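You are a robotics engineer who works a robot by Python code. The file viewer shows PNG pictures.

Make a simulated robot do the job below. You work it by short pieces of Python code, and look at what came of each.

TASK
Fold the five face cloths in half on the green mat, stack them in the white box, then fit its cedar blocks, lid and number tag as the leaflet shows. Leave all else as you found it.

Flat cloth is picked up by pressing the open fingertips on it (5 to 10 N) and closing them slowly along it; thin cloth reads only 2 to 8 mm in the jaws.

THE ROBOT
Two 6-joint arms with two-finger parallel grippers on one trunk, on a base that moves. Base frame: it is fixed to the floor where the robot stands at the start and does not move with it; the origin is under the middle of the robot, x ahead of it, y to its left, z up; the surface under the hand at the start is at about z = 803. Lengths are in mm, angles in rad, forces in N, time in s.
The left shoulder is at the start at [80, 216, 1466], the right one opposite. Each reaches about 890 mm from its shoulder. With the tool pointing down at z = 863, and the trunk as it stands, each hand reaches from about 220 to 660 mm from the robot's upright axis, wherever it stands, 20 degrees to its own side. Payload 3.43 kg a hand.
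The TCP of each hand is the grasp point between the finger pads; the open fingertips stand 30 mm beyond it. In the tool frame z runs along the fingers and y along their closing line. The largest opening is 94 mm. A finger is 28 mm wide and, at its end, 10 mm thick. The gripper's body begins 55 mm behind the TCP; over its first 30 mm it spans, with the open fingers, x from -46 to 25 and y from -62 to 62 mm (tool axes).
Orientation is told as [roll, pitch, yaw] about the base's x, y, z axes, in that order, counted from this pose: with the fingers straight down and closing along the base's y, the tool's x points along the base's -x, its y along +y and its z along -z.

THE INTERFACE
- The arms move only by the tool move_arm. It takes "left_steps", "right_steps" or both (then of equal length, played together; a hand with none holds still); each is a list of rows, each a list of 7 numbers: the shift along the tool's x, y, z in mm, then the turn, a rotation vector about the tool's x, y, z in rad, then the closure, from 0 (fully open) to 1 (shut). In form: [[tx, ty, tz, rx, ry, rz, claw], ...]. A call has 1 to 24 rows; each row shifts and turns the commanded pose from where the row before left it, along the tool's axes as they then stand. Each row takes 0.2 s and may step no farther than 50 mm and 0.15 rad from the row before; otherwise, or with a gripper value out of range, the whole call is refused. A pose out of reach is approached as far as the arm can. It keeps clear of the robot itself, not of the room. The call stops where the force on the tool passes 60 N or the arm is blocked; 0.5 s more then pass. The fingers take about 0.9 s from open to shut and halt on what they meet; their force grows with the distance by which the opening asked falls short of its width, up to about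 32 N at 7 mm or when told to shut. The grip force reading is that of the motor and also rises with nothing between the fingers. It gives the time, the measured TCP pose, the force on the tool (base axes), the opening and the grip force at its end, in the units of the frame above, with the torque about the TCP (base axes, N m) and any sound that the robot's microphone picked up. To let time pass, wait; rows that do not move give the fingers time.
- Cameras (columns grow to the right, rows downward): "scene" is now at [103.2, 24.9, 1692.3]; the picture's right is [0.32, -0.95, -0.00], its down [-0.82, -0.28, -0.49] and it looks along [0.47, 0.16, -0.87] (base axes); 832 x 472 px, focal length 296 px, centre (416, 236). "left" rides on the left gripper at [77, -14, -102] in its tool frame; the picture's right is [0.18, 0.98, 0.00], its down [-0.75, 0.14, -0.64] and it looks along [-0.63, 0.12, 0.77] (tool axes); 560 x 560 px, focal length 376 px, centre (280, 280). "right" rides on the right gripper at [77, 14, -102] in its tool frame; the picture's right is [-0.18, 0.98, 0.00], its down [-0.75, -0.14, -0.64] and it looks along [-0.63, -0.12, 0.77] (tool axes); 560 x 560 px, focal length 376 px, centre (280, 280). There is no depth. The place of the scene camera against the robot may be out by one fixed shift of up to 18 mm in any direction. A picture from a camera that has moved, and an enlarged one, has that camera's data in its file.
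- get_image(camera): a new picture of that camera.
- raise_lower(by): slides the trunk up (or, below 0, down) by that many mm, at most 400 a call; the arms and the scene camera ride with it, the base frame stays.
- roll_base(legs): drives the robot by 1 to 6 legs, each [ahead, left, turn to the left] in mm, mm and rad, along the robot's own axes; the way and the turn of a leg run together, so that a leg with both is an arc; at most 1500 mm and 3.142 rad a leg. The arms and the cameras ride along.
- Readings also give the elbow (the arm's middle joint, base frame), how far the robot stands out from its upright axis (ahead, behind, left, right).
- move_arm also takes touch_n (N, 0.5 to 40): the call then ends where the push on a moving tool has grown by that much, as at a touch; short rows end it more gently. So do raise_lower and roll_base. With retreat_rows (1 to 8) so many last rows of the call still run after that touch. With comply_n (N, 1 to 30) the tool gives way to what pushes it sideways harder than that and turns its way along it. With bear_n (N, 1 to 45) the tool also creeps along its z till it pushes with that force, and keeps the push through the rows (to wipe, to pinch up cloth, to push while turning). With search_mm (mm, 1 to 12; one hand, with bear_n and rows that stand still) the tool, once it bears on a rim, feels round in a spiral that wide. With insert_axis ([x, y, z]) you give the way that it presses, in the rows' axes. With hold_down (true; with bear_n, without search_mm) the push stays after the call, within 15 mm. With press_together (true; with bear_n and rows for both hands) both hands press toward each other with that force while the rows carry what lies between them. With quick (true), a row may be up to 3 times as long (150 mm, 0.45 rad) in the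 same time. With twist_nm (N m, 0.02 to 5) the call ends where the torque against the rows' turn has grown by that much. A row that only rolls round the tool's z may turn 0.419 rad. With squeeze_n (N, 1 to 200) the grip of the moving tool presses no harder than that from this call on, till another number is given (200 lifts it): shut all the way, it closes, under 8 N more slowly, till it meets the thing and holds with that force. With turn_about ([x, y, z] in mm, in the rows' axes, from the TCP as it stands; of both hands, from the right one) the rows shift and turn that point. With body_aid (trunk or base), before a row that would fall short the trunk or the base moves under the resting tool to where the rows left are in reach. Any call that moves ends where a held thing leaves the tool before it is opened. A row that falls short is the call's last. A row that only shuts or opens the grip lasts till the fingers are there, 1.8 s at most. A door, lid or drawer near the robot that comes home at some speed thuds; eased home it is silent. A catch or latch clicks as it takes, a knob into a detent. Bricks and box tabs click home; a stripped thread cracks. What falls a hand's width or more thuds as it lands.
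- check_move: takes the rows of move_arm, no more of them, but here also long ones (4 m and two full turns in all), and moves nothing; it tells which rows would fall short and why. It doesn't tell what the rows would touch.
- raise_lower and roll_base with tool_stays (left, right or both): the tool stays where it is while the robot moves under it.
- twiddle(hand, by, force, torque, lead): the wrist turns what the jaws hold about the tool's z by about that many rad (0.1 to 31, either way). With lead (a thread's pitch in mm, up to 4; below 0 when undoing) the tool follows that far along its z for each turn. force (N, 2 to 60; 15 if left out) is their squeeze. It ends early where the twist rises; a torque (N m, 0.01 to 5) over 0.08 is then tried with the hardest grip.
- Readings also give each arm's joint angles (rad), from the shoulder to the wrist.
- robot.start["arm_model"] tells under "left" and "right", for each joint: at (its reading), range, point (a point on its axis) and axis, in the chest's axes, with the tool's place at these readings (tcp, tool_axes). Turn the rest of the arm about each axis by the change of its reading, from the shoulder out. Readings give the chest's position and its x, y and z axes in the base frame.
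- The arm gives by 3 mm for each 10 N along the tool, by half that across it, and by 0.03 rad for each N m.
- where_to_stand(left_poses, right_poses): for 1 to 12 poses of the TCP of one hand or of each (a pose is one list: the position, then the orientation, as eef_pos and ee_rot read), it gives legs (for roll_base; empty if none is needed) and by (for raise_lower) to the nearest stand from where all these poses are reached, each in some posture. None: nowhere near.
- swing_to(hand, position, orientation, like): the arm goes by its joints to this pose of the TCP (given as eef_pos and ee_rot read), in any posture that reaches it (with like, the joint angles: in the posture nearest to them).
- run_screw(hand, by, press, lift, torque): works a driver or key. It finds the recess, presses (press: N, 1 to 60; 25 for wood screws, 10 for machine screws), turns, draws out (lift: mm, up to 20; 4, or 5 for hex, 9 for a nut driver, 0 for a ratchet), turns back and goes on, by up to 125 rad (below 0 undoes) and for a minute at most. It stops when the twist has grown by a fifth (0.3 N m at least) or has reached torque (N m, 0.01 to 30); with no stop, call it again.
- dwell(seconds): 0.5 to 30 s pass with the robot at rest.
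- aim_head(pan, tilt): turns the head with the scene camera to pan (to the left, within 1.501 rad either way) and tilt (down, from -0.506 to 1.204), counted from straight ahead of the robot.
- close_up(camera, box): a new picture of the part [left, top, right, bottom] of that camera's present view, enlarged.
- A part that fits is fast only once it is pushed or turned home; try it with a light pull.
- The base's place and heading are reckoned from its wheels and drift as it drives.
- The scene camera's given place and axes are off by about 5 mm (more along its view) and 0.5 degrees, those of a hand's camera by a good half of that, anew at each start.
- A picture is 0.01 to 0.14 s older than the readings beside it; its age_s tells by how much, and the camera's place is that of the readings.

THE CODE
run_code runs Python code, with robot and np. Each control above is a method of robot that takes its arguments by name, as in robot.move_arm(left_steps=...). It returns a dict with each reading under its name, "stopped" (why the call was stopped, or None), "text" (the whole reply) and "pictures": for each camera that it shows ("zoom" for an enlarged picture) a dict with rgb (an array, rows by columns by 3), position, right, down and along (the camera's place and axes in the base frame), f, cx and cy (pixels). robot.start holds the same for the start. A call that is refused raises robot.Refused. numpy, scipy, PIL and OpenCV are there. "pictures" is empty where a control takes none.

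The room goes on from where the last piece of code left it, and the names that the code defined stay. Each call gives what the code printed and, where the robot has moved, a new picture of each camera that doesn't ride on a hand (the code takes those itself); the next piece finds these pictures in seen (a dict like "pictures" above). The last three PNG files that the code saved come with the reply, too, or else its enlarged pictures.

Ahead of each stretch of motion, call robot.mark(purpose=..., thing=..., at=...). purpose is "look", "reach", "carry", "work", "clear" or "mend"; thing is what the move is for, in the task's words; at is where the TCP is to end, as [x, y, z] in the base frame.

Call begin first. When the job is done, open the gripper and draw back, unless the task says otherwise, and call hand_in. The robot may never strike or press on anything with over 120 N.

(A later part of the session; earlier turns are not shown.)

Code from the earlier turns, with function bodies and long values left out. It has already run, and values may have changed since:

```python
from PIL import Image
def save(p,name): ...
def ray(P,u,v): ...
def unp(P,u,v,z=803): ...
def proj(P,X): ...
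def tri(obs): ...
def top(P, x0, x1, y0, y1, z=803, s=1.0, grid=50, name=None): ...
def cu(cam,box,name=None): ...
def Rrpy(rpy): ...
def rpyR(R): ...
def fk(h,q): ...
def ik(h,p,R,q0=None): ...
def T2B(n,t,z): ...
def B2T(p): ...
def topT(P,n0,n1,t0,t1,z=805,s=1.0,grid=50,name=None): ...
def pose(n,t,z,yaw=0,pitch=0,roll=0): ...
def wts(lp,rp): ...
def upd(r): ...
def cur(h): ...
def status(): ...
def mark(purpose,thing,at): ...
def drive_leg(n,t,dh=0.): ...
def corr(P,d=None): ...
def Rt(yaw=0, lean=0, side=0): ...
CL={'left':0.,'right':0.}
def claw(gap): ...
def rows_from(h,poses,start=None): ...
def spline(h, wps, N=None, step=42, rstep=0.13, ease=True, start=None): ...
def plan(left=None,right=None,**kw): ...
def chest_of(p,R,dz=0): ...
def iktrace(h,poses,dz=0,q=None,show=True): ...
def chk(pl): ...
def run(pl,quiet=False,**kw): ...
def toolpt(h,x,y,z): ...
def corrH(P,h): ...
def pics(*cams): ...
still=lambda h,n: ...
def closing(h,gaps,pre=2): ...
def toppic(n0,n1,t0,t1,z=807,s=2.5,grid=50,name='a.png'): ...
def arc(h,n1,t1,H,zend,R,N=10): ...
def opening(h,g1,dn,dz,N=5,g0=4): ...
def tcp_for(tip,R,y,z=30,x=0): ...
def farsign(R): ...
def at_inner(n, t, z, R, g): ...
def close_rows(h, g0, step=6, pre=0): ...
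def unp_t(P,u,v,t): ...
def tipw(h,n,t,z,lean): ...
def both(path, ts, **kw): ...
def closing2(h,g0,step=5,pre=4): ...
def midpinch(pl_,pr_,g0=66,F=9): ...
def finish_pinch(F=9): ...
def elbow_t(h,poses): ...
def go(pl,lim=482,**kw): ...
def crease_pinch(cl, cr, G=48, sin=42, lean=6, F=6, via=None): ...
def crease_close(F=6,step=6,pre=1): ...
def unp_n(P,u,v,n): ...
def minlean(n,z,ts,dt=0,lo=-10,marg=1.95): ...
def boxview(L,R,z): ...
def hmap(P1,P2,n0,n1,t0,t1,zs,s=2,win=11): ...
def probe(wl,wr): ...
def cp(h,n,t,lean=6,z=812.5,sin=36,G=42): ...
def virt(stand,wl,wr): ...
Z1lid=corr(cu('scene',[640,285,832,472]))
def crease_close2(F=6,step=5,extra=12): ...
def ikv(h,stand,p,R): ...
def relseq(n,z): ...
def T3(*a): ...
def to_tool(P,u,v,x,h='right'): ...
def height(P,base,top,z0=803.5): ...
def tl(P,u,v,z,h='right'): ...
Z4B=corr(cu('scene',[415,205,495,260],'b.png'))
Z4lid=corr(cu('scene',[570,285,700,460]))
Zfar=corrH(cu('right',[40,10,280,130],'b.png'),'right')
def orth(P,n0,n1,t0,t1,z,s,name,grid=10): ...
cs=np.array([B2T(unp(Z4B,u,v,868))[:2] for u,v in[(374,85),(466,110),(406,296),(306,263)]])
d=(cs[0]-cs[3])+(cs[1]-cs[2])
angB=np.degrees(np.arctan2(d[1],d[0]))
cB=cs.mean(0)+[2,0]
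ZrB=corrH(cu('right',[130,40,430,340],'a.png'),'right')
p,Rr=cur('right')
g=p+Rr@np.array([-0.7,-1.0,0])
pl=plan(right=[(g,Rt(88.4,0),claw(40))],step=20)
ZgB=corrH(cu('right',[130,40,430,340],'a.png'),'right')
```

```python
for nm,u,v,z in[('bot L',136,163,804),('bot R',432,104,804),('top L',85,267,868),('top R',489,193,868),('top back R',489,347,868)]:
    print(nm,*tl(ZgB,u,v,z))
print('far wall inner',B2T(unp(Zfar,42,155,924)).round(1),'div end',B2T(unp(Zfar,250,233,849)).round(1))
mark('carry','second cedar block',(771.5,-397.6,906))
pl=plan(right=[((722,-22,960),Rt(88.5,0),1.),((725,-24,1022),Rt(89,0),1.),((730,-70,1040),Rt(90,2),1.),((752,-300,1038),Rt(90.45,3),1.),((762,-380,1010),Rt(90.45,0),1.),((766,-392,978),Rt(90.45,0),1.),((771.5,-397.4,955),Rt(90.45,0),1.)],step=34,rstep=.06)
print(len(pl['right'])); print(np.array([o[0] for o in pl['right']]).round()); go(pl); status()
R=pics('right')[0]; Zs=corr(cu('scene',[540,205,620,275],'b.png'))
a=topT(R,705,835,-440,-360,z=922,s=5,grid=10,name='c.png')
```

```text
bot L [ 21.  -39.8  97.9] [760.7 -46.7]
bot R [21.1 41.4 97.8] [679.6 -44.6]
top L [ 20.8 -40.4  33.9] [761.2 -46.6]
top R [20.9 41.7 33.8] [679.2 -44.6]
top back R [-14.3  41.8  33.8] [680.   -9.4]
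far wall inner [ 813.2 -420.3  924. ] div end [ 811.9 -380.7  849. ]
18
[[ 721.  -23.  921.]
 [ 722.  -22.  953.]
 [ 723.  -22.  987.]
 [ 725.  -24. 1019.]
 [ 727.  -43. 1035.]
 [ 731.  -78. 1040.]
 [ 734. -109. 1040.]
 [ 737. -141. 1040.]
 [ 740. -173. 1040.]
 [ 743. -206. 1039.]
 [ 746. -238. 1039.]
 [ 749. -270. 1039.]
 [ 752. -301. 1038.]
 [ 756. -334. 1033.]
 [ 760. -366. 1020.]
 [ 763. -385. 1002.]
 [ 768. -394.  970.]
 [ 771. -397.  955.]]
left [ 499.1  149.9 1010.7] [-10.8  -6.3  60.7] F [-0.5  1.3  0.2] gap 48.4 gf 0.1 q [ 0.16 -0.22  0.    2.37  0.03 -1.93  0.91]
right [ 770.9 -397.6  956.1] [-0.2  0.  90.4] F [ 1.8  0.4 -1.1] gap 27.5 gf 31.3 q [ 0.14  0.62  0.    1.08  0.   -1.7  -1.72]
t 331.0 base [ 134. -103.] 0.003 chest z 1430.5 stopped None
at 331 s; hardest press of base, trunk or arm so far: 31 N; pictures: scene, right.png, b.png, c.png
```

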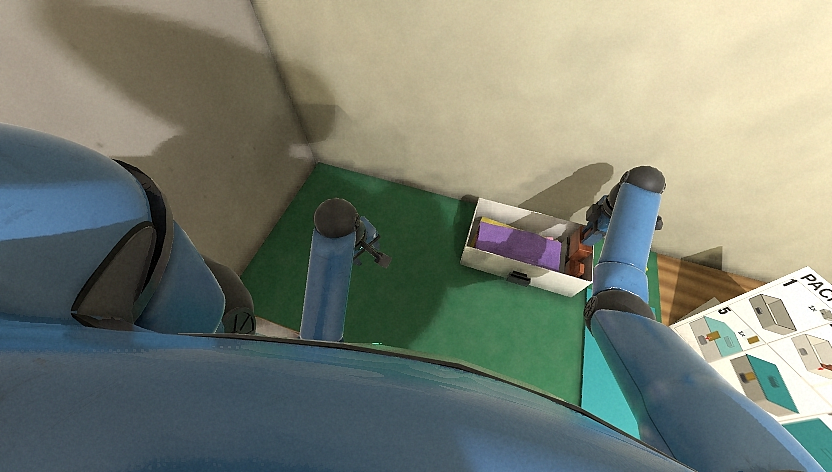

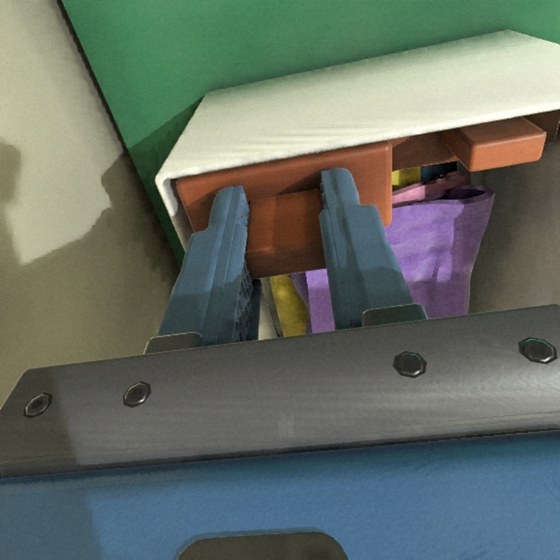

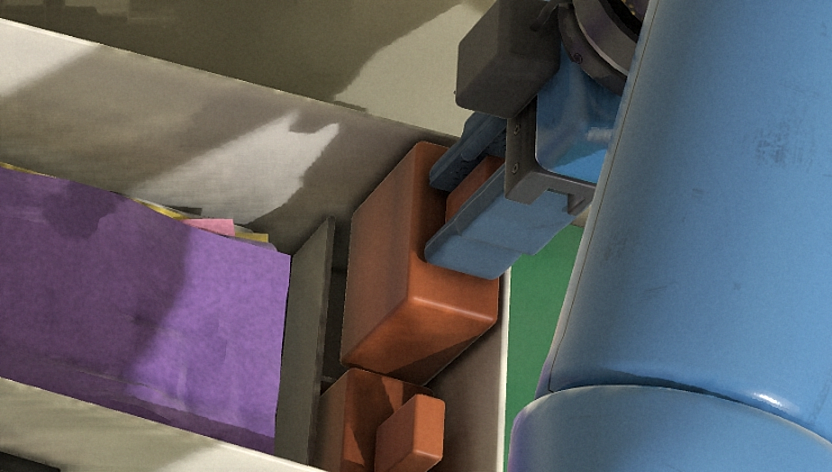

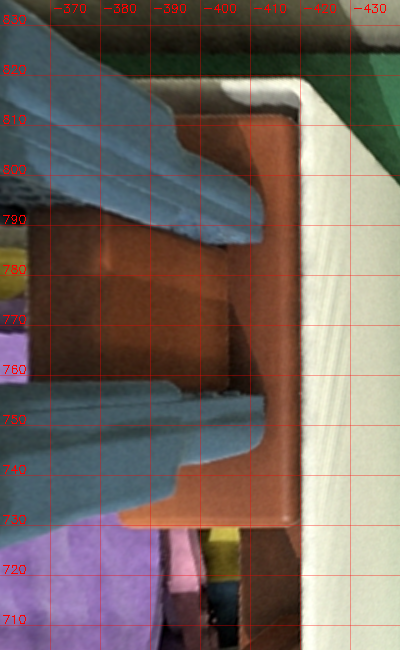

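```python
rows=[[0,-1.2,3,0,0,0,1.]]+[[0,0,5,0,0,0,1.]]*10
r=upd(robot.move_arm(right_steps=rows,touch_n=8)); status()
Zs=corr(cu('scene',[540,205,620,275],'b.png'))
```

```text
left [ 498.4  150.1 1010.9] [-10.8  -6.3  60.7] F [-0.   0.1  0.4] gap 48.4 gf 0.0 q [ 0.16 -0.22  0.    2.37  0.03 -1.93  0.91]
right [ 772.4 -397.6  905.7] [-0.  -0.1 90.4] F [ 0.9 -0.1  6.5] gap 27.5 gf 32.5 q [ 0.14  0.65  0.    0.87  0.   -1.52 -1.72]
t 333.6 base [ 134. -103.] 0.003 chest z 1430.6 stopped None
at 334 s; hardest press of base, trunk or arm so far: 31 N; pictures: scene, b.png
```

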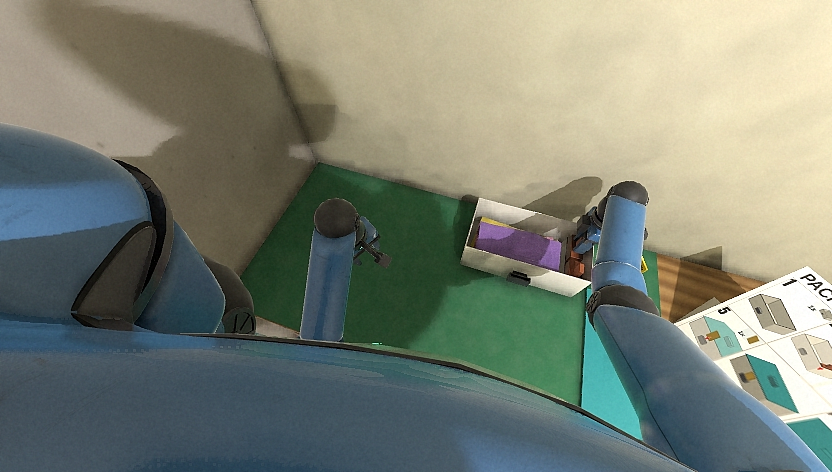

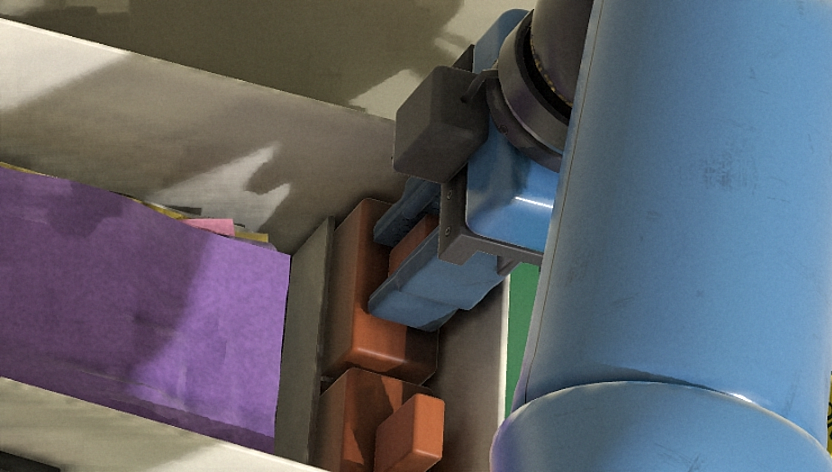

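```python
save(Z1lid,'a.png'); save(Z4lid,'b.png'); print(Z1lid['rgb'].shape,Z4lid['rgb'].shape)
```

```text
(472, 832, 3) (472, 832, 3)
at 334 s; hardest press of base, trunk or arm so far: 31 N; pictures: a.png, b.png
```

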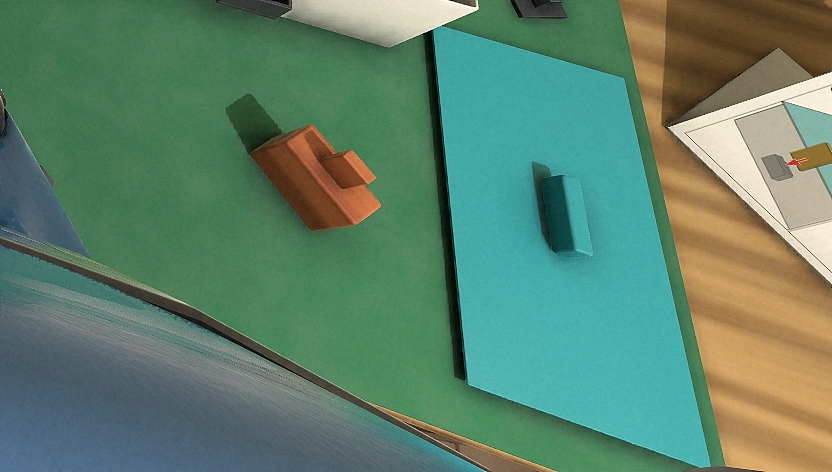

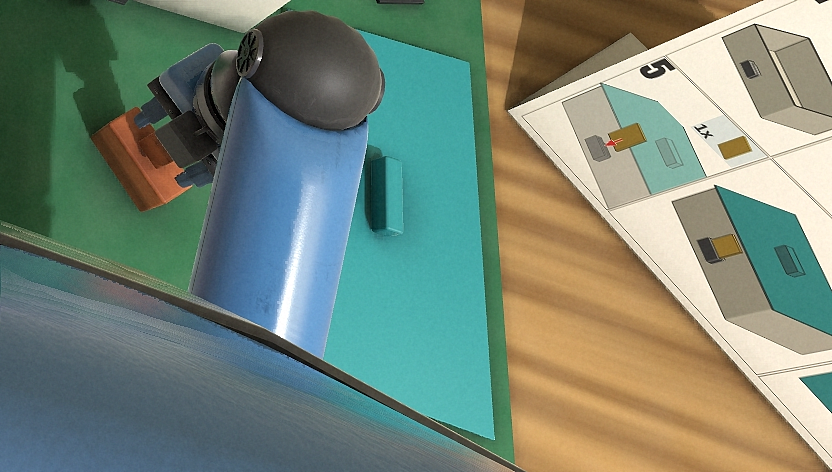

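```python
print('far R',T3((Z1lid,626,78),(Z4lid,470,63)),'near R',T3((Z1lid,713,468),(Z4lid,495,439)))
for z in(812,816,820):
    c=np.array([B2T(unp(Z1lid,u,v,z))[:2] for u,v in[(435,26),(626,78),(713,468),(468,385)]]); print(z,c.round(1).tolist(),c.mean(0).round(1),[np.linalg.norm(c[i]-c[(i+1)%4]).round(1) for i in range(4)])
    print('   ',[B2T(unp(Z4lid,u,v,z))[:2].round(1).tolist() for u,v in[(470,63),(495,439)]])
print('handle',T3((Z1lid,580,177),(Z4lid,402,159)),T3((Z1lid,594,257),(Z4lid,404,235)),T3((Z1lid,576,252),(Z4lid,389,231)),T3((Z1lid,552,251),(Z4lid,372,229)))
print(height(Z1lid,(552,251),(576,252),815),height(Z4lid,(372,229),(389,231),815))
for z in(836,840): print([B2T(unp(Z4lid,u,v,z))[:2].round(1).tolist() for u,v in[(387,156),(402,159),(404,235),(389,231)]])
```

```text
far R (array([ 670.2, -635.9,  824.1]), np.float64(0.1)) near R (array([ 332.2, -639.4,  822.6]), np.float64(0.4))
812 [[673.8, -462.6], [677.5, -647.8], [334.3, -649.8], [330.8, -462.1]] [ 504.1 -555.6] [np.float64(185.3), np.float64(343.2), np.float64(187.8), np.float64(343.0)]
    [[676.8, -644.2], [333.2, -646.7]]
816 [[671.3, -459.6], [675.1, -643.9], [333.6, -645.9], [330.1, -459.1]] [ 502.5 -552.1] [np.float64(184.4), np.float64(341.5), np.float64(186.8), np.float64(341.2)]
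    [[674.7, -641.5], [332.7, -644.0]]
820 [[668.9, -456.6], [672.6, -640.0], [332.9, -641.9], [329.4, -456.1]] [ 501.  -548.7] [np.float64(183.4), np.float64(339.8), np.float64(185.9), np.float64(339.5)]
    [[672.5, -638.7], [332.2, -641.2]]
handle (array([ 537.6, -554.5,  845.6]), np.float64(0.1)) (array([ 467.8, -557. ,  842.9]), np.float64(0.6)) (array([ 468.7, -547. ,  837.6]), np.float64(0.3)) (array([ 470.2, -543.1,  818. ]), np.float64(1.3))
(array([ 470.1, -545.7,  815. ]), array([ 468.3, -546.5,  838.1])) (array([ 472.2, -544.7,  815. ]), array([ 468.7, -546.5,  838.4]))
[[539.4, -546.5], [541.2, -560.2], [470.3, -561.0], [469.4, -547.9]]
[[537.9, -544.2], [539.7, -557.9], [469.1, -558.6], [468.2, -545.5]]
at 334 s; hardest press of base, trunk or arm so far: 31 N; pictures: none, as the robot has not moved
```

```python
p,Rr=cur('right')
mark('clear','second cedar block',(772,-397,975))
go({'right':[(p,Rr,claw(36))]})
mark('reach','lid',(504,-552,849))
pl=plan(right=[((772,-396,950),Rr,claw(36)),((755,-402,978),Rt(85,0),claw(38)),((640,-480,968),Rt(42,0),claw(42)),((520,-546,912),Rt(4,0),claw(42)),((504,-552,890),Rt(.3,0),claw(42))],step=42,rstep=.13)
print(len(pl['right'])); go(pl); status()
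R=pics('right')[0]; ZrL=corrH(cu('right',[130,40,430,340],'a.png'),'right'); Z5box=corr(cu('scene',[440,185,660,310],'b.png'))
```

```text
15
left [ 499.   149.8 1010.8] [-10.8  -6.3  60.7] F [-0.7  0.2  0.5] gap 48.4 gf 0.0 q [ 0.16 -0.22  0.    2.37  0.03 -1.93  0.91]
right [ 502.5 -551.2  887.8] [ 0.   0.1 -0.1] F [2.4 1.6 1. ] gap 41.6 gf 0.0 q [ 0.68  0.04  0.    1.72  0.   -1.76 -0.68]
t 338.7 base [ 134. -103.] 0.003 chest z 1430.5 stopped None
at 339 s; hardest press of base, trunk or arm so far: 31 N; pictures: scene, right.png, a.png, b.png
```

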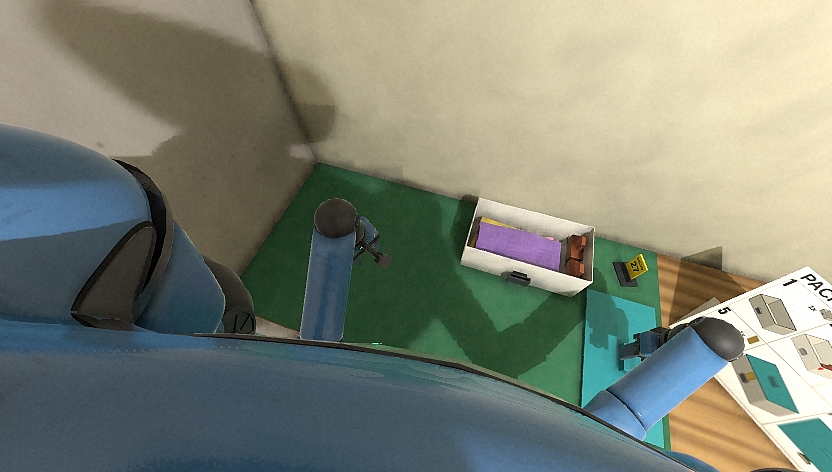

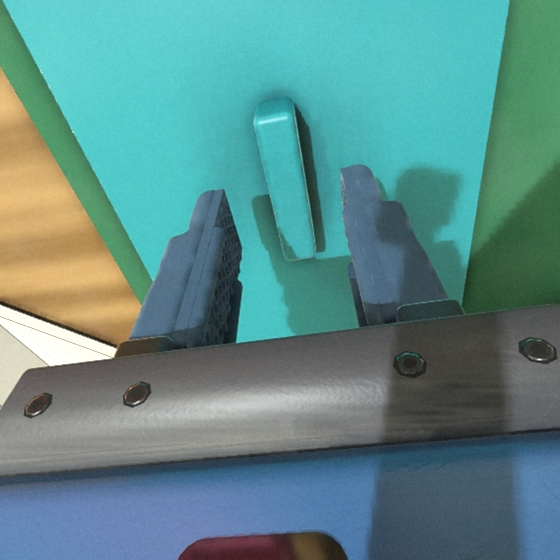

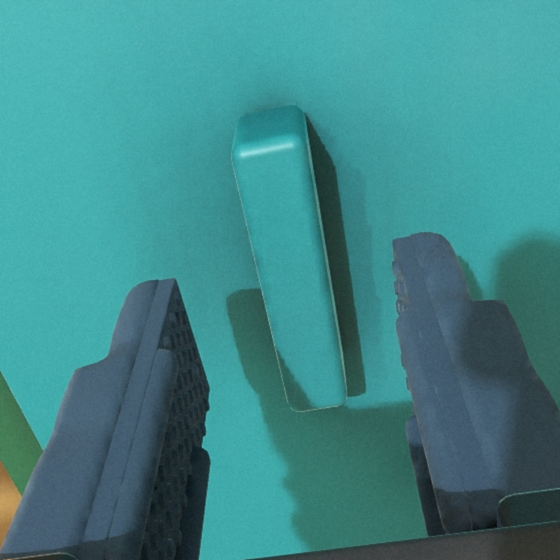

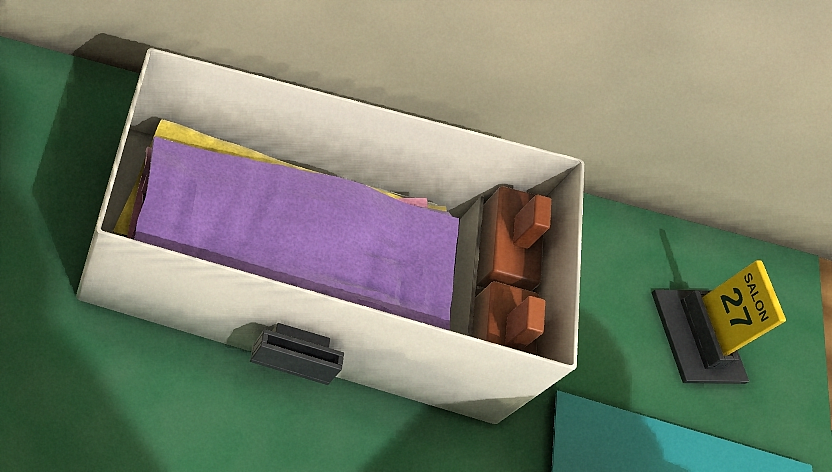

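```python
for nm,u,v,z in[('top near R',231,156,840),('top near L',309,143,840),('top far R',291,413,840),('top far L',346,406,840),('base near R',240,115,817),('base near L',303,104,817)]:
    print(nm,*tl(ZrL,u,v,z))
print(height(ZrL,(303,104),(309,143),817))
Rl=R
for u,v in[(2,2),(75,137),(150,280),(510,0),(490,145),(465,300)]: print((u,v),*tl(R,u,v,817))
Ze1=corrH(cu('right',[0,0,200,300],'a.png'),'right'); Ze2=corrH(cu('right',[400,0,560,320],'b.png'),'right')
Z5lid=corr(cu('scene',[570,280,680,345],'c.png'))
```

```text
top near R [32.8 -6.6 47.9] [ 469.5 -557.8]
top near L [32.4  9.5 47.9] [ 470.  -541.6]
top far R [-34.5  -6.   47.7] [ 536.9 -557.3]
top far L [-34.9   8.6  47.7] [ 537.3 -542.7]
base near R [34.5 -5.4 70.9] [ 467.8 -556.5]
base near L [34.2  9.2 70.9] [ 468.2 -542. ]
(array([ 468.2, -542. ,  817. ]), array([ 468.2, -541.5,  846. ]))
(2, 2) [ 85.4 -90.9  71. ] [ 416.7 -641.9]
(75, 137) [ 35.2 -90.4  70.9] [ 466.9 -641.5]
(150, 280) [-50.5 -90.9  70.7] [ 552.7 -642.2]
(510, 0) [51.5 93.3 70.9] [ 451.  -457.8]
(490, 145) [-3.2 95.  70.8] [ 505.8 -456.2]
(465, 300) [-102.1   95.9   70.6] [ 604.7 -455.6]
at 339 s; hardest press of base, trunk or arm so far: 31 N; pictures: a.png, b.png, c.png
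```

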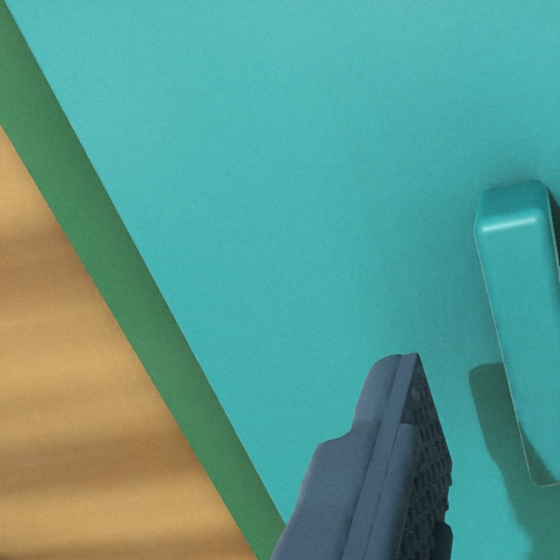

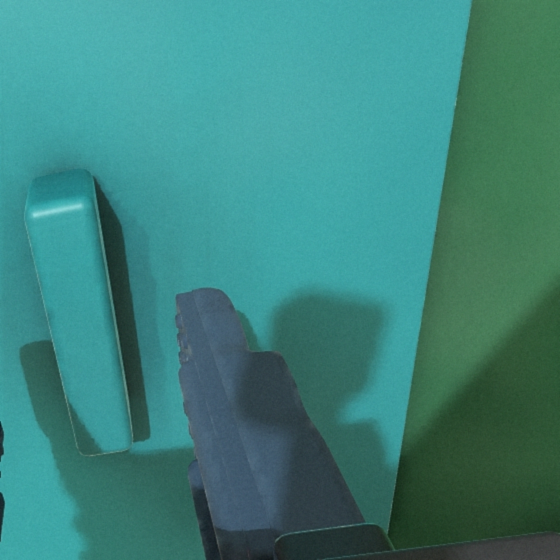

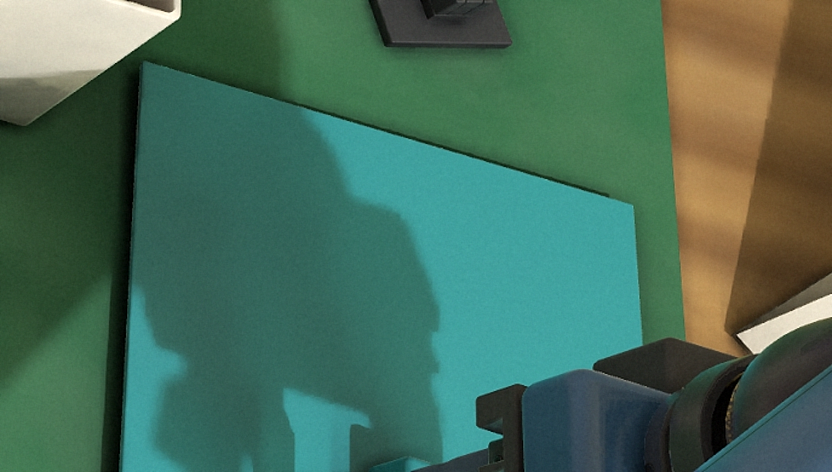

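```python
g=np.array([506.5,-550,853.])
pl=plan(right=[(g,Rt(.3,0),claw(30))],step=20)
pl['right']+=[(g,Rt(.3,0),1.)]
go(pl); status()
Rg=pics('right')[0]; ZgL=corrH(cu('right',[130,40,430,340],'a.png'),'right'); Z6lid=corr(cu('scene',[570,280,680,345],'c.png'))
```

```text
left [ 499.   149.7 1010.8] [-10.8  -6.3  60.7] F [-0.7  0.2  0.5] gap 48.4 gf 0.0 q [ 0.16 -0.22  0.    2.37  0.03 -1.93  0.91]
right [ 507.2 -550.3  853.5] [-0.1  0.1  0.6] F [ 2.1 -1.5  2. ] gap 15.4 gf 32.1 q [ 0.67  0.04  0.    1.61 -0.   -1.65 -0.68]
t 340.8 base [ 134. -103.] 0.003 chest z 1430.5 stopped None
at 341 s; hardest press of base, trunk or arm so far: 31 N; pictures: scene, right.png, a.png, c.png
```

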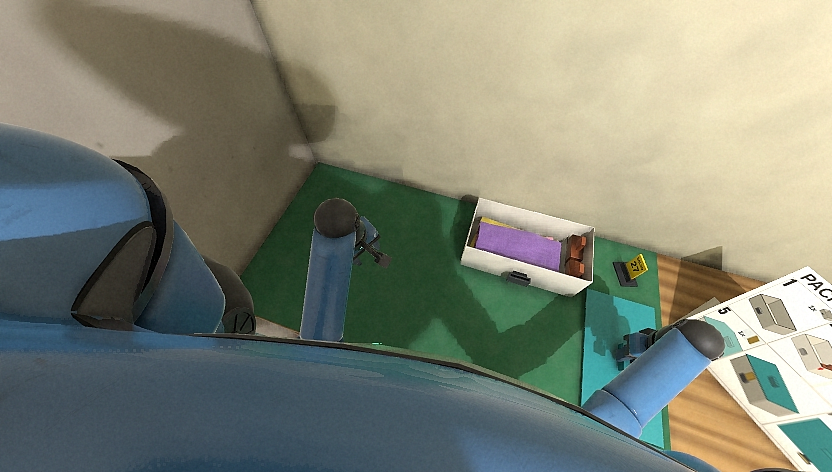

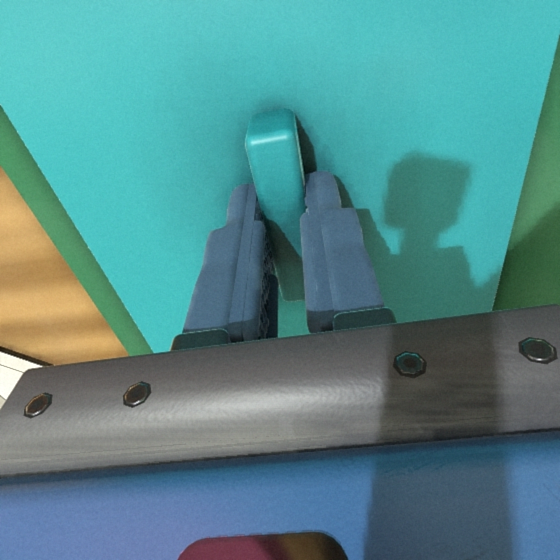

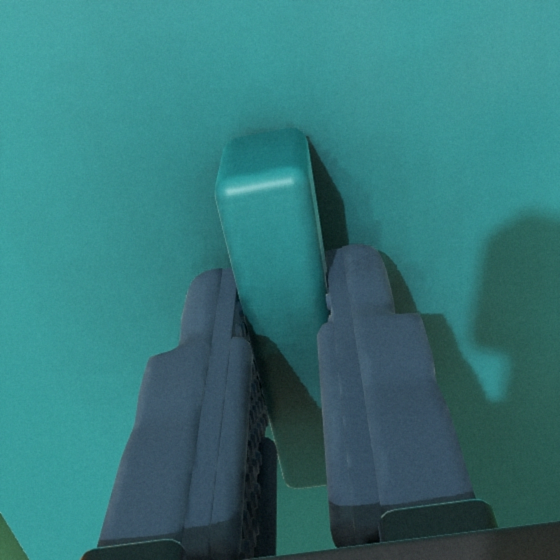

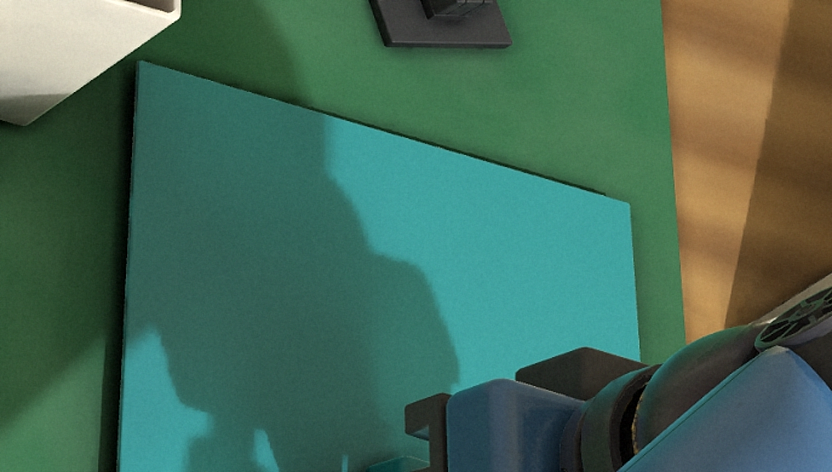

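```python
def edgepts(P,rows,lo,hi,side):
    im=P['rgb'].astype(float); out=[]
    for v in rows:
        b=im[v-1:v+2,:,2].mean(0)/ (im[v-1:v+2,:,1].mean(0)+1)   # blue/green ratio: teal high, mat low
        seg=b[lo:hi]; th=.80
        idx=np.where((seg[:-1]<th)&(seg[1:]>=th))[0] if side>0 else np.where((seg[:-1]>=th)&(seg[1:]<th))[0]
        if len(idx):
            i=idx[0] if side>0 else idx[-1]; out.append((lo+i+.5+(th-seg[i])/(seg[i+1]-seg[i]),v+.5))
    return out
for P,rowsR,rowsL in((Rl,range(10,270,20),range(10,290,20)),(Rg,range(120,330,15),range(50,300,15))):
    a=edgepts(P,rowsR,0,165,1); b=edgepts(P,rowsL,440,559,-1)
    for z in(815,820):
        A=np.array([B2T(unp(P,u,v,z))[:2] for u,v in a]); Bb=np.array([B2T(unp(P,u,v,z))[:2] for u,v in b])
        fa=np.polyfit(A[:,0]-500,A[:,1],1); fb=np.polyfit(Bb[:,0]-500,Bb[:,1],1)
        print(z,len(a),len(b),'R',fa[1].round(1),np.degrees(fa[0]).round(2),'L',fb[1].round(1),np.degrees(fb[0]).round(2),'w',(fb[1]-fa[1]).round(1),'c',((fb[1]+fa[1])/2).round(1))
print(T3((ZrL,318,409),(ZgL,307,488)),T3((ZrL,270,150),(ZgL,262,186)),T3((ZrL,272,107),(ZgL,264,130)))
for z in(815,820): print(z,[B2T(unp(Z6lid,u,v,z))[:2].round(1) for u,v in[(139,60),(630,203)]],[B2T(unp(Z5lid,u,v,z))[:2].round(1) for u,v in[(143,61),(634,205)]])
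```

```text
815 13 14 R -642.9 0.15 L -456.3 0.26 w 186.6 c -549.6
820 13 14 R -639.9 0.15 L -458.6 0.26 w 181.3 c -549.3
815 14 17 R -642.3 0.25 L -455.2 0.35 w 187.1 c -548.8
820 14 17 R -638.6 0.25 L -458.2 0.35 w 180.5 c -548.4
(array([ 532.1, -550.6,  846.1]), np.float64(4.5)) (array([ 471.5, -549.9,  834.7]), np.float64(0.9)) (array([ 467.7, -549. ,  816.5]), np.float64(0.1))
815 [array([ 674.6, -455.1]), array([ 676.1, -640.6])] [array([ 674.6, -456.6]), array([ 675.7, -642. ])]
820 [array([ 671.9, -452.8]), array([ 673.4, -637.2])] [array([ 671.9, -454.3]), array([ 673. , -638.6])]
at 341 s; hardest press of base, trunk or arm so far: 31 N; pictures: none, as the robot has not moved
```

```python
wp=[((508,-550,895),Rt(.6,0),1.),((520,-535,968),Rt(3,4),1.),((560,-462,1006),Rt(28,7),1.),((650,-335,1008),Rt(70,4),1.),((718,-258,996),Rt(89,0),1.),((726.9,-248.6,980),Rt(90.8,0),1.)]
pl=plan(right=wp,step=30,rstep=.09); print(len(pl['right']))
G=np.array([[x,y,50] for x in np.linspace(-172,174,15) for y in np.linspace(-93,93,7)])
for p,Rr,c in pl['right']:
    X=p+G@Rr.T
    inb=(X[:,0]>625)&(X[:,0]<830)&(X[:,1]>-435)&(X[:,1]<-70); intag=(X[:,0]>720)&(X[:,1]<-520)
    print(p.round(),'n',X[:,0].min().round(),X[:,0].max().round(),'t',X[:,1].min().round(),X[:,1].max().round(),'zmin',X[:,2].min().round(),'box',X[inb,2].min().round() if inb.any() else None,'tag',X[intag,2].min().round() if intag.any() else None)
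chk(pl);
```

```text
23
[ 507. -550.  871.] n 332.0 680.0 t -645.0 -455.0 zmin 821.0 box None tag None
[ 508. -550.  900.] n 333.0 682.0 t -645.0 -455.0 zmin 849.0 box None tag None
[ 512. -546.  933.] n 337.0 688.0 t -644.0 -448.0 zmin 877.0 box None tag None
[ 517. -538.  961.] n 343.0 696.0 t -639.0 -438.0 zmin 900.0 box None tag None
[ 523. -530.  975.] n 345.0 707.0 t -640.0 -420.0 zmin 911.0 box 934.0 tag None
[ 530. -517.  986.] n 347.0 720.0 t -641.0 -394.0 zmin 920.0 box 945.0 tag 952.0
[ 538. -502.  995.] n 351.0 733.0 t -639.0 -366.0 zmin 927.0 box 954.0 tag 964.0
[ 547. -485. 1002.] n 358.0 745.0 t -634.0 -338.0 zmin 931.0 box 960.0 tag 970.0
[ 556. -469. 1005.] n 366.0 756.0 t -628.0 -311.0 zmin 933.0 box 964.0 tag None
[ 565. -454. 1006.] n 375.0 765.0 t -623.0 -287.0 zmin 933.0 box 964.0 tag None
[ 574. -440. 1007.] n 385.0 772.0 t -617.0 -264.0 zmin 935.0 box 964.0 tag None
[ 583. -426. 1007.] n 397.0 779.0 t -609.0 -243.0 zmin 937.0 box 961.0 tag None
[ 593. -411. 1007.] n 411.0 784.0 t -600.0 -223.0 zmin 938.0 box 961.0 tag None
[ 603. -397. 1008.] n 427.0 788.0 t -590.0 -205.0 zmin 940.0 box 960.0 tag None
[ 614. -382. 1008.] n 444.0 792.0 t -578.0 -187.0 zmin 942.0 box 959.0 tag None
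[ 626. -366. 1008.] n 464.0 795.0 t -564.0 -171.0 zmin 944.0 box 958.0 tag None
[ 638. -350. 1008.] n 486.0 797.0 t -547.0 -155.0 zmin 946.0 box 957.0 tag None
[ 651. -333. 1008.] n 509.0 800.0 t -528.0 -140.0 zmin 948.0 box 956.0 tag None
[ 668. -314. 1007.] n 537.0 804.0 t -505.0 -124.0 zmin 950.0 box 955.0 tag None
[ 687. -292. 1005.] n 567.0 809.0 t -479.0 -107.0 zmin 950.0 box 953.0 tag None
[ 705. -272. 1001.] n 599.0 813.0 t -453.0 -92.0 zmin 949.0 box 949.0 tag None
[ 721. -255.  993.] n 626.0 815.0 t -430.0 -82.0 zmin 943.0 box 943.0 tag None
[ 727. -249.  980.] n 632.0 822.0 t -424.0 -75.0 zmin 930.0 box 930.0 tag None
right hand would fall short: row 12 (row 12: joint 5 at its end (1 is at the shoulder); short by 9.0 mm and 0.052 rad; another posture of the arm reaches the last pose; with body_aid the robot looks for a place from which the rows are in reach)
at 341 s; hardest press of base, trunk or arm so far: 31 N; pictures: scene
```

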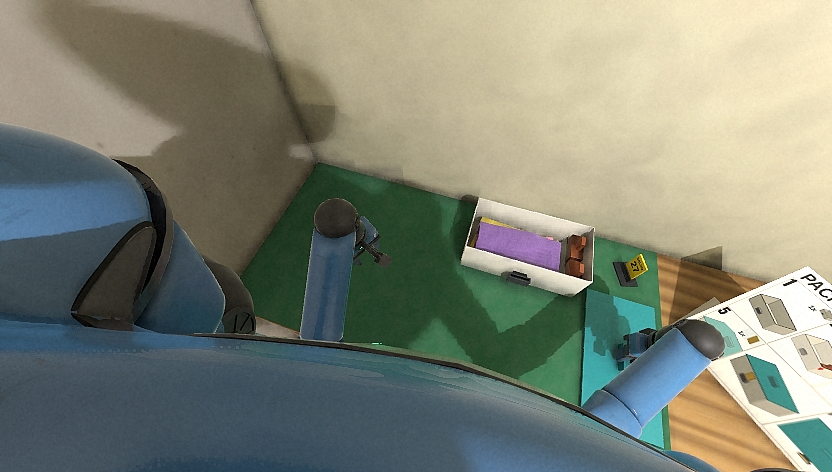

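```python
wp=[((508,-550,895),Rt(.6,0),1.),((522,-537,964),Rt(3,6),1.),((568,-465,992),Rt(28,9),1.),((658,-338,996),Rt(70,5),1.),((718,-259,992),Rt(89,0.5),1.),((726.9,-248.6,980),Rt(90.8,0),1.)]
pl=plan(right=wp,step=30,rstep=.09); print(len(pl['right']))
worst=1e9
for p,Rr,c in pl['right']:
    X=p+G@Rr.T
    inb=(X[:,0]>625)&(X[:,0]<830)&(X[:,1]>-438)&(X[:,1]<-70); intag=(X[:,0]>715)&(X[:,1]<-520)
    print(X[inb,2].min().round() if inb.any() else None,X[intag,2].min().round() if intag.any() else None,X[:,1].min().round(),end=' | ')
    if inb.any(): worst=min(worst,X[inb,2].min())
print(worst)
assert worst>928
mark('carry','lid',(726.9,-248.6,964))
go(pl); status()
Z7=corr(cu('scene',[440,175,660,310],'a.png')); R,L=pics('right','left')
```

```text
23
None None -645.0 | None None -645.0 | None None -644.0 | None None -640.0 | 933.0 None -643.0 | 941.0 951.0 -644.0 | 945.0 957.0 -641.0 | 949.0 964.0 -637.0 | 951.0 None -631.0 | 950.0 None -626.0 | 950.0 None -619.0 | 950.0 None -612.0 | 947.0 None -603.0 | 947.0 None -593.0 | 946.0 None -581.0 | 945.0 None -567.0 | 944.0 None -550.0 | 943.0 None -532.0 | 942.0 None -509.0 | 942.0 None -484.0 | 942.0 None -457.0 | 940.0 None -432.0 | 930.0 None -424.0 | 930.0
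left [ 499.3  149.7 1010.7] [-10.7  -6.3  60.7] F [-0.  -0.1  0.1] gap 48.4 gf 0.1 q [ 0.16 -0.22  0.    2.37  0.03 -1.93  0.91]
right [ 726.  -248.1  979.9] [-0.2 -0.1 90.5] F [ 1.2 -0.1 -1.6] gap 15.4 gf 32.2 q [-0.14  0.48  0.    1.39  0.   -1.87 -1.44]
t 345.9 base [ 134. -103.] 0.003 chest z 1430.5 stopped None
at 346 s; hardest press of base, trunk or arm so far: 31 N; pictures: scene, a.png, right.png, left.png
```

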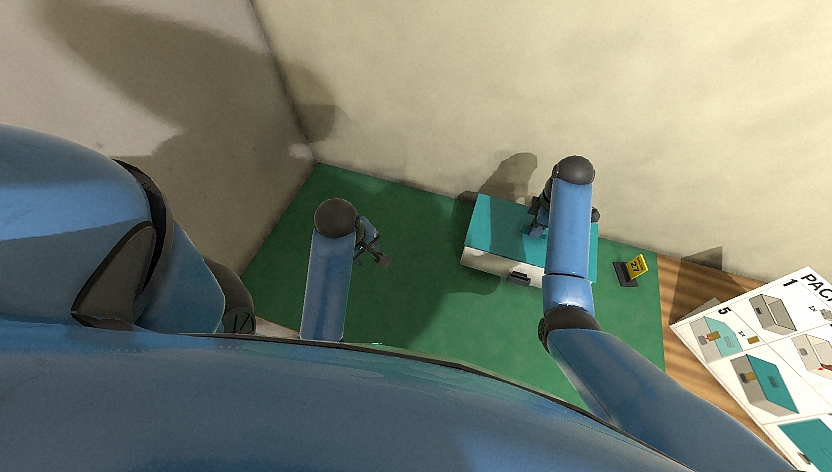

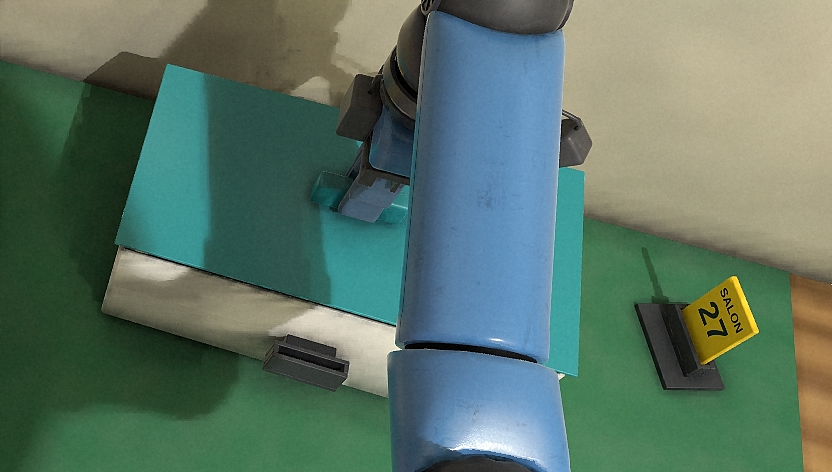

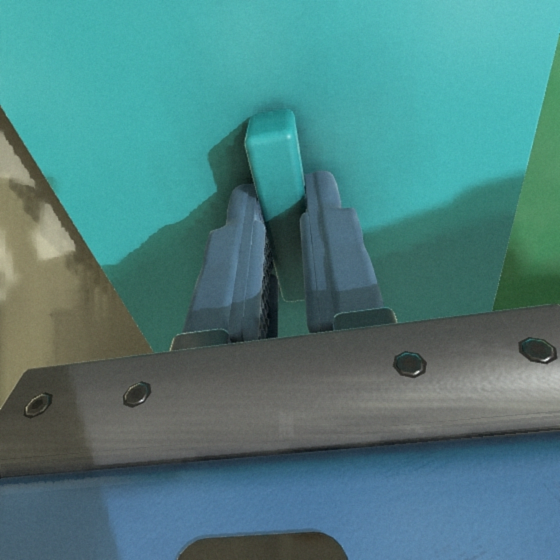

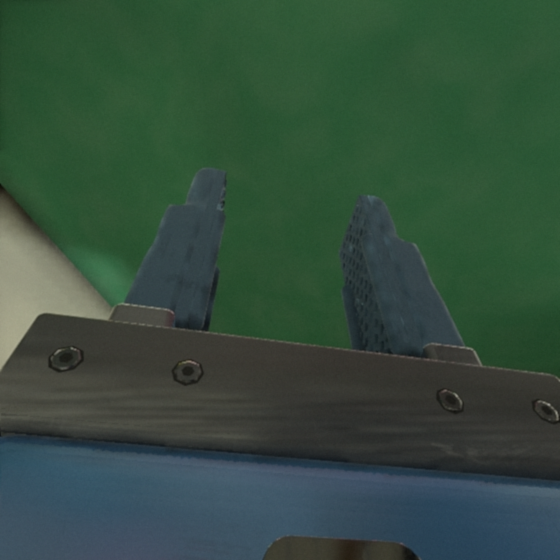

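```python
ZL1=corr(cu('scene',[445,185,525,275],'a.png')); ZL2=corr(cu('scene',[560,215,640,305],'b.png'))
imgs=[]
for (n0,t0) in[(815,-79),(815,-419),(637,-81),(638,-420)]:
    a=topT(Z5box,n0-15,n0+15,t0-15,t0+15,z=924,s=7,grid=5); b=topT(ZL1 if t0>-200 else ZL2,n0-15,n0+15,t0-15,t0+15,z=943.4,s=7,grid=5)
    imgs.append(np.vstack([a,b]))
Image.fromarray(np.hstack(imgs)).save('c.png')
```

```text
at 346 s; hardest press of base, trunk or arm so far: 31 N; pictures: a.png, b.png, c.png
```

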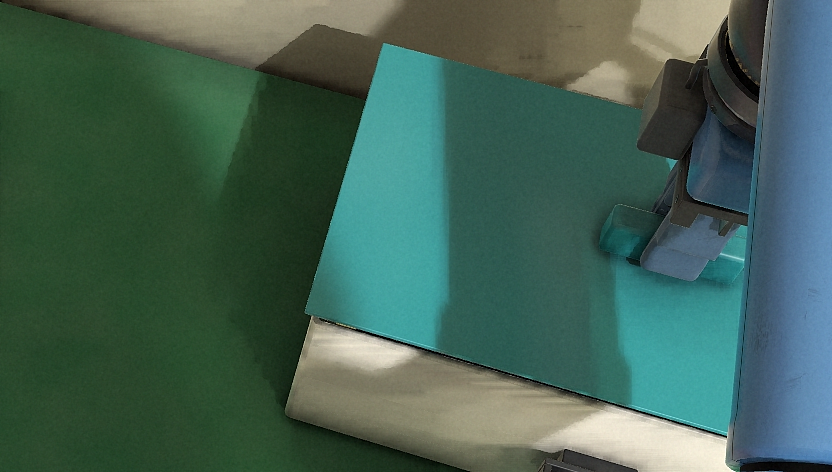

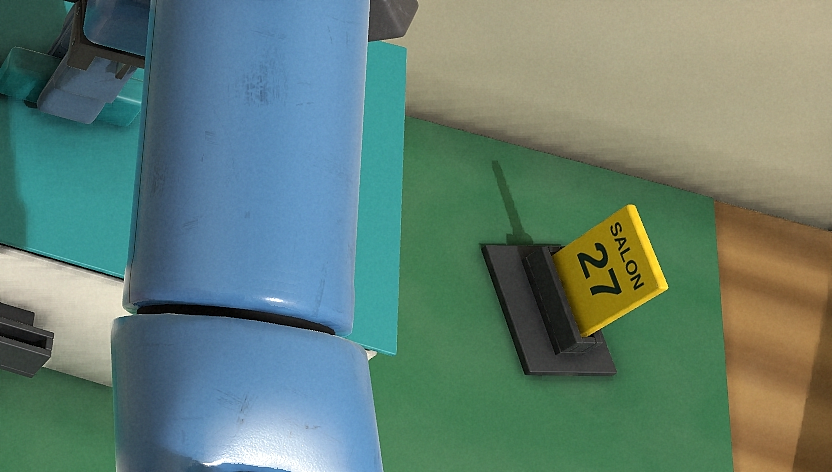

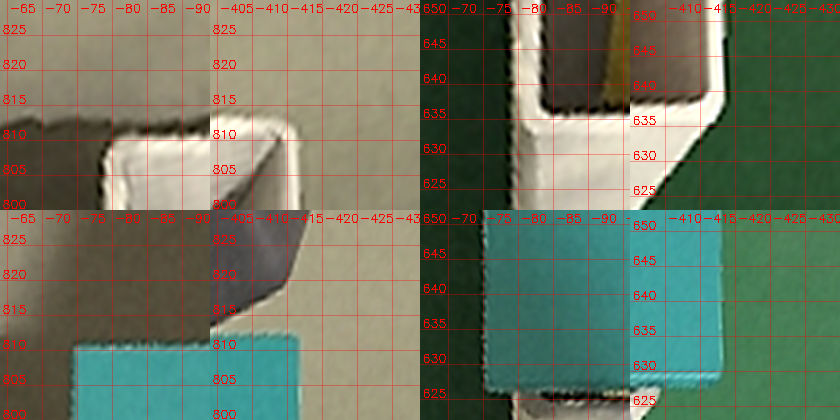

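```python
mark('work','lid',(727.7,-249.8,964))
Rl_=Rt(90.8,0)
poses=[(np.array([727.9,-249.9,978.]),Rl_,1.)]+[(np.array([727.9,-249.9,z]),Rl_,1.) for z in np.arange(975.,956,-3)]
r=upd(robot.move_arm(right_steps=rows_from('right',poses),touch_n=7)); status(); print(r.get('right_torque'), [l for l in r['text'].split('\n') if 'sound' in l or 'click' in l or 'heard' in l])
ZL1=corr(cu('scene',[445,185,525,275],'a.png')); ZL2=corr(cu('scene',[560,215,640,305],'b.png'))
```

```text
left [ 499.3  149.9 1010.6] [-10.8  -6.3  60.7] F [-0.2  2.5  0.6] gap 48.4 gf 0.1 q [ 0.16 -0.22  0.    2.37  0.03 -1.93  0.91]
right [ 728.3 -249.5  965.6] [-0.1  0.  90.9] F [ 1.   1.  -1.7] gap 15.4 gf 32.2 q [-0.14  0.48  0.    1.35 -0.   -1.83 -1.45]
t 348.0 base [ 134.1 -103. ] 0.003 chest z 1430.4 stopped stopped in row 8 (right hand): the force on the tool changed by as much as was asked; the commanded pose now lies on the row's line, as far along as the tool got
[-0.09, 0.15, 0.16] []
at 348 s; hardest press of base, trunk or arm so far: 31 N; pictures: scene, a.png, b.png
```

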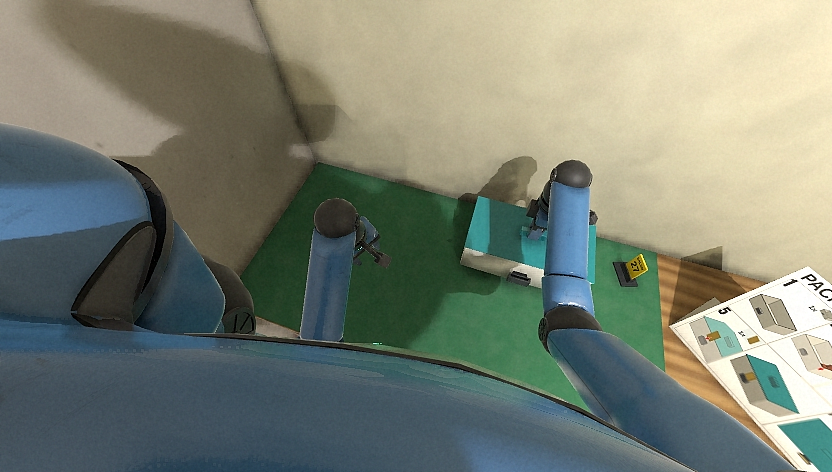

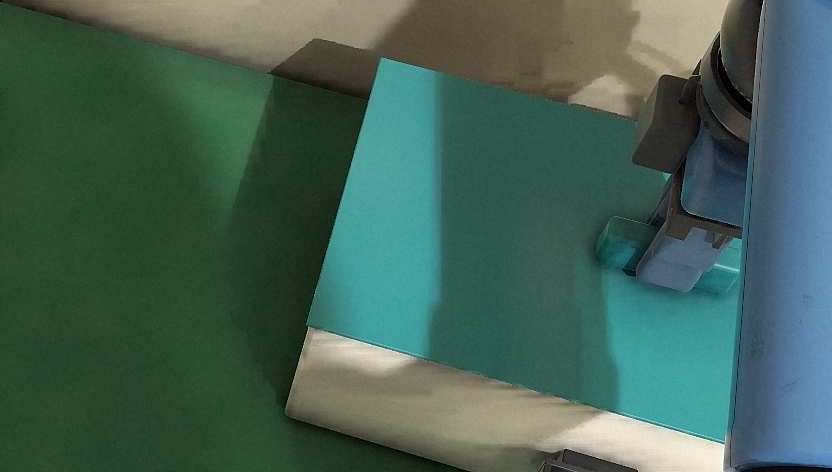

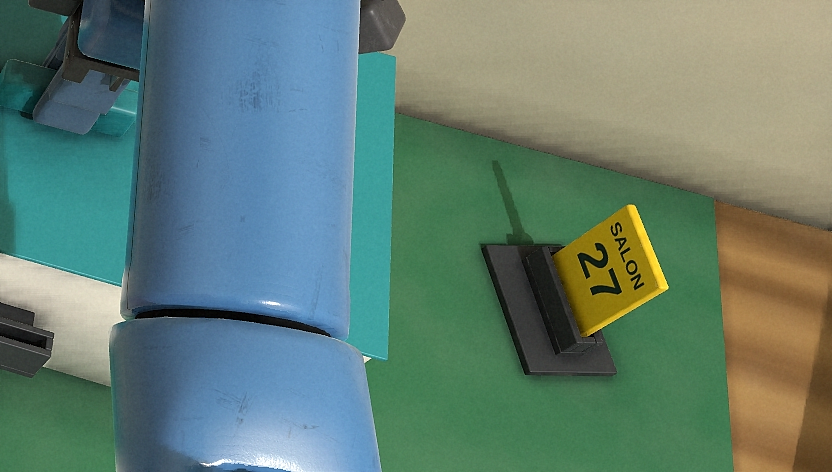

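```python
r=upd(robot.move_arm(right_steps=[[0,0,0,0,0,0,1.]]*5,bear_n=20)); status()
known=set(robot.start.keys()); print([l for l in r['text'].split('\n') if l.split(':')[0] not in known], r['right_torque'])
ZL1=corr(cu('scene',[445,185,525,275],'a.png')); ZL2=corr(cu('scene',[560,215,640,305],'b.png')); Zg2=corrH(cu('right',[130,40,430,340],'c.png'),'right')
```

```text
left [ 497.3  150.2 1011. ] [-10.9  -6.3  60.7] F [-0.3  2.1  1. ] gap 48.4 gf 0.0 q [ 0.16 -0.22  0.    2.37  0.03 -1.93  0.91]
right [ 728.3 -249.5  965.5] [-0.2  0.  90.9] F [ 0.   0.1 17.8] gap 15.4 gf 31.8 q [-0.13  0.48  0.    1.33  0.   -1.82 -1.45]
t 349.1 base [ 134. -103.] 0.003 chest z 1430.6 stopped None
['left_mean force: [-1.02, 1.89, 0.92]', 'right_mean force: [0.66, 0.72, 13.57]', "right joints allow a turn about the tool's z of: [4.363, -1.396]", 'hardest press of base, trunk or arm so far: 31 N'] [-0.09, 0.43, 0.11]
at 349 s; hardest press of base, trunk or arm so far: 31 N; pictures: scene, a.png, b.png, c.png
```

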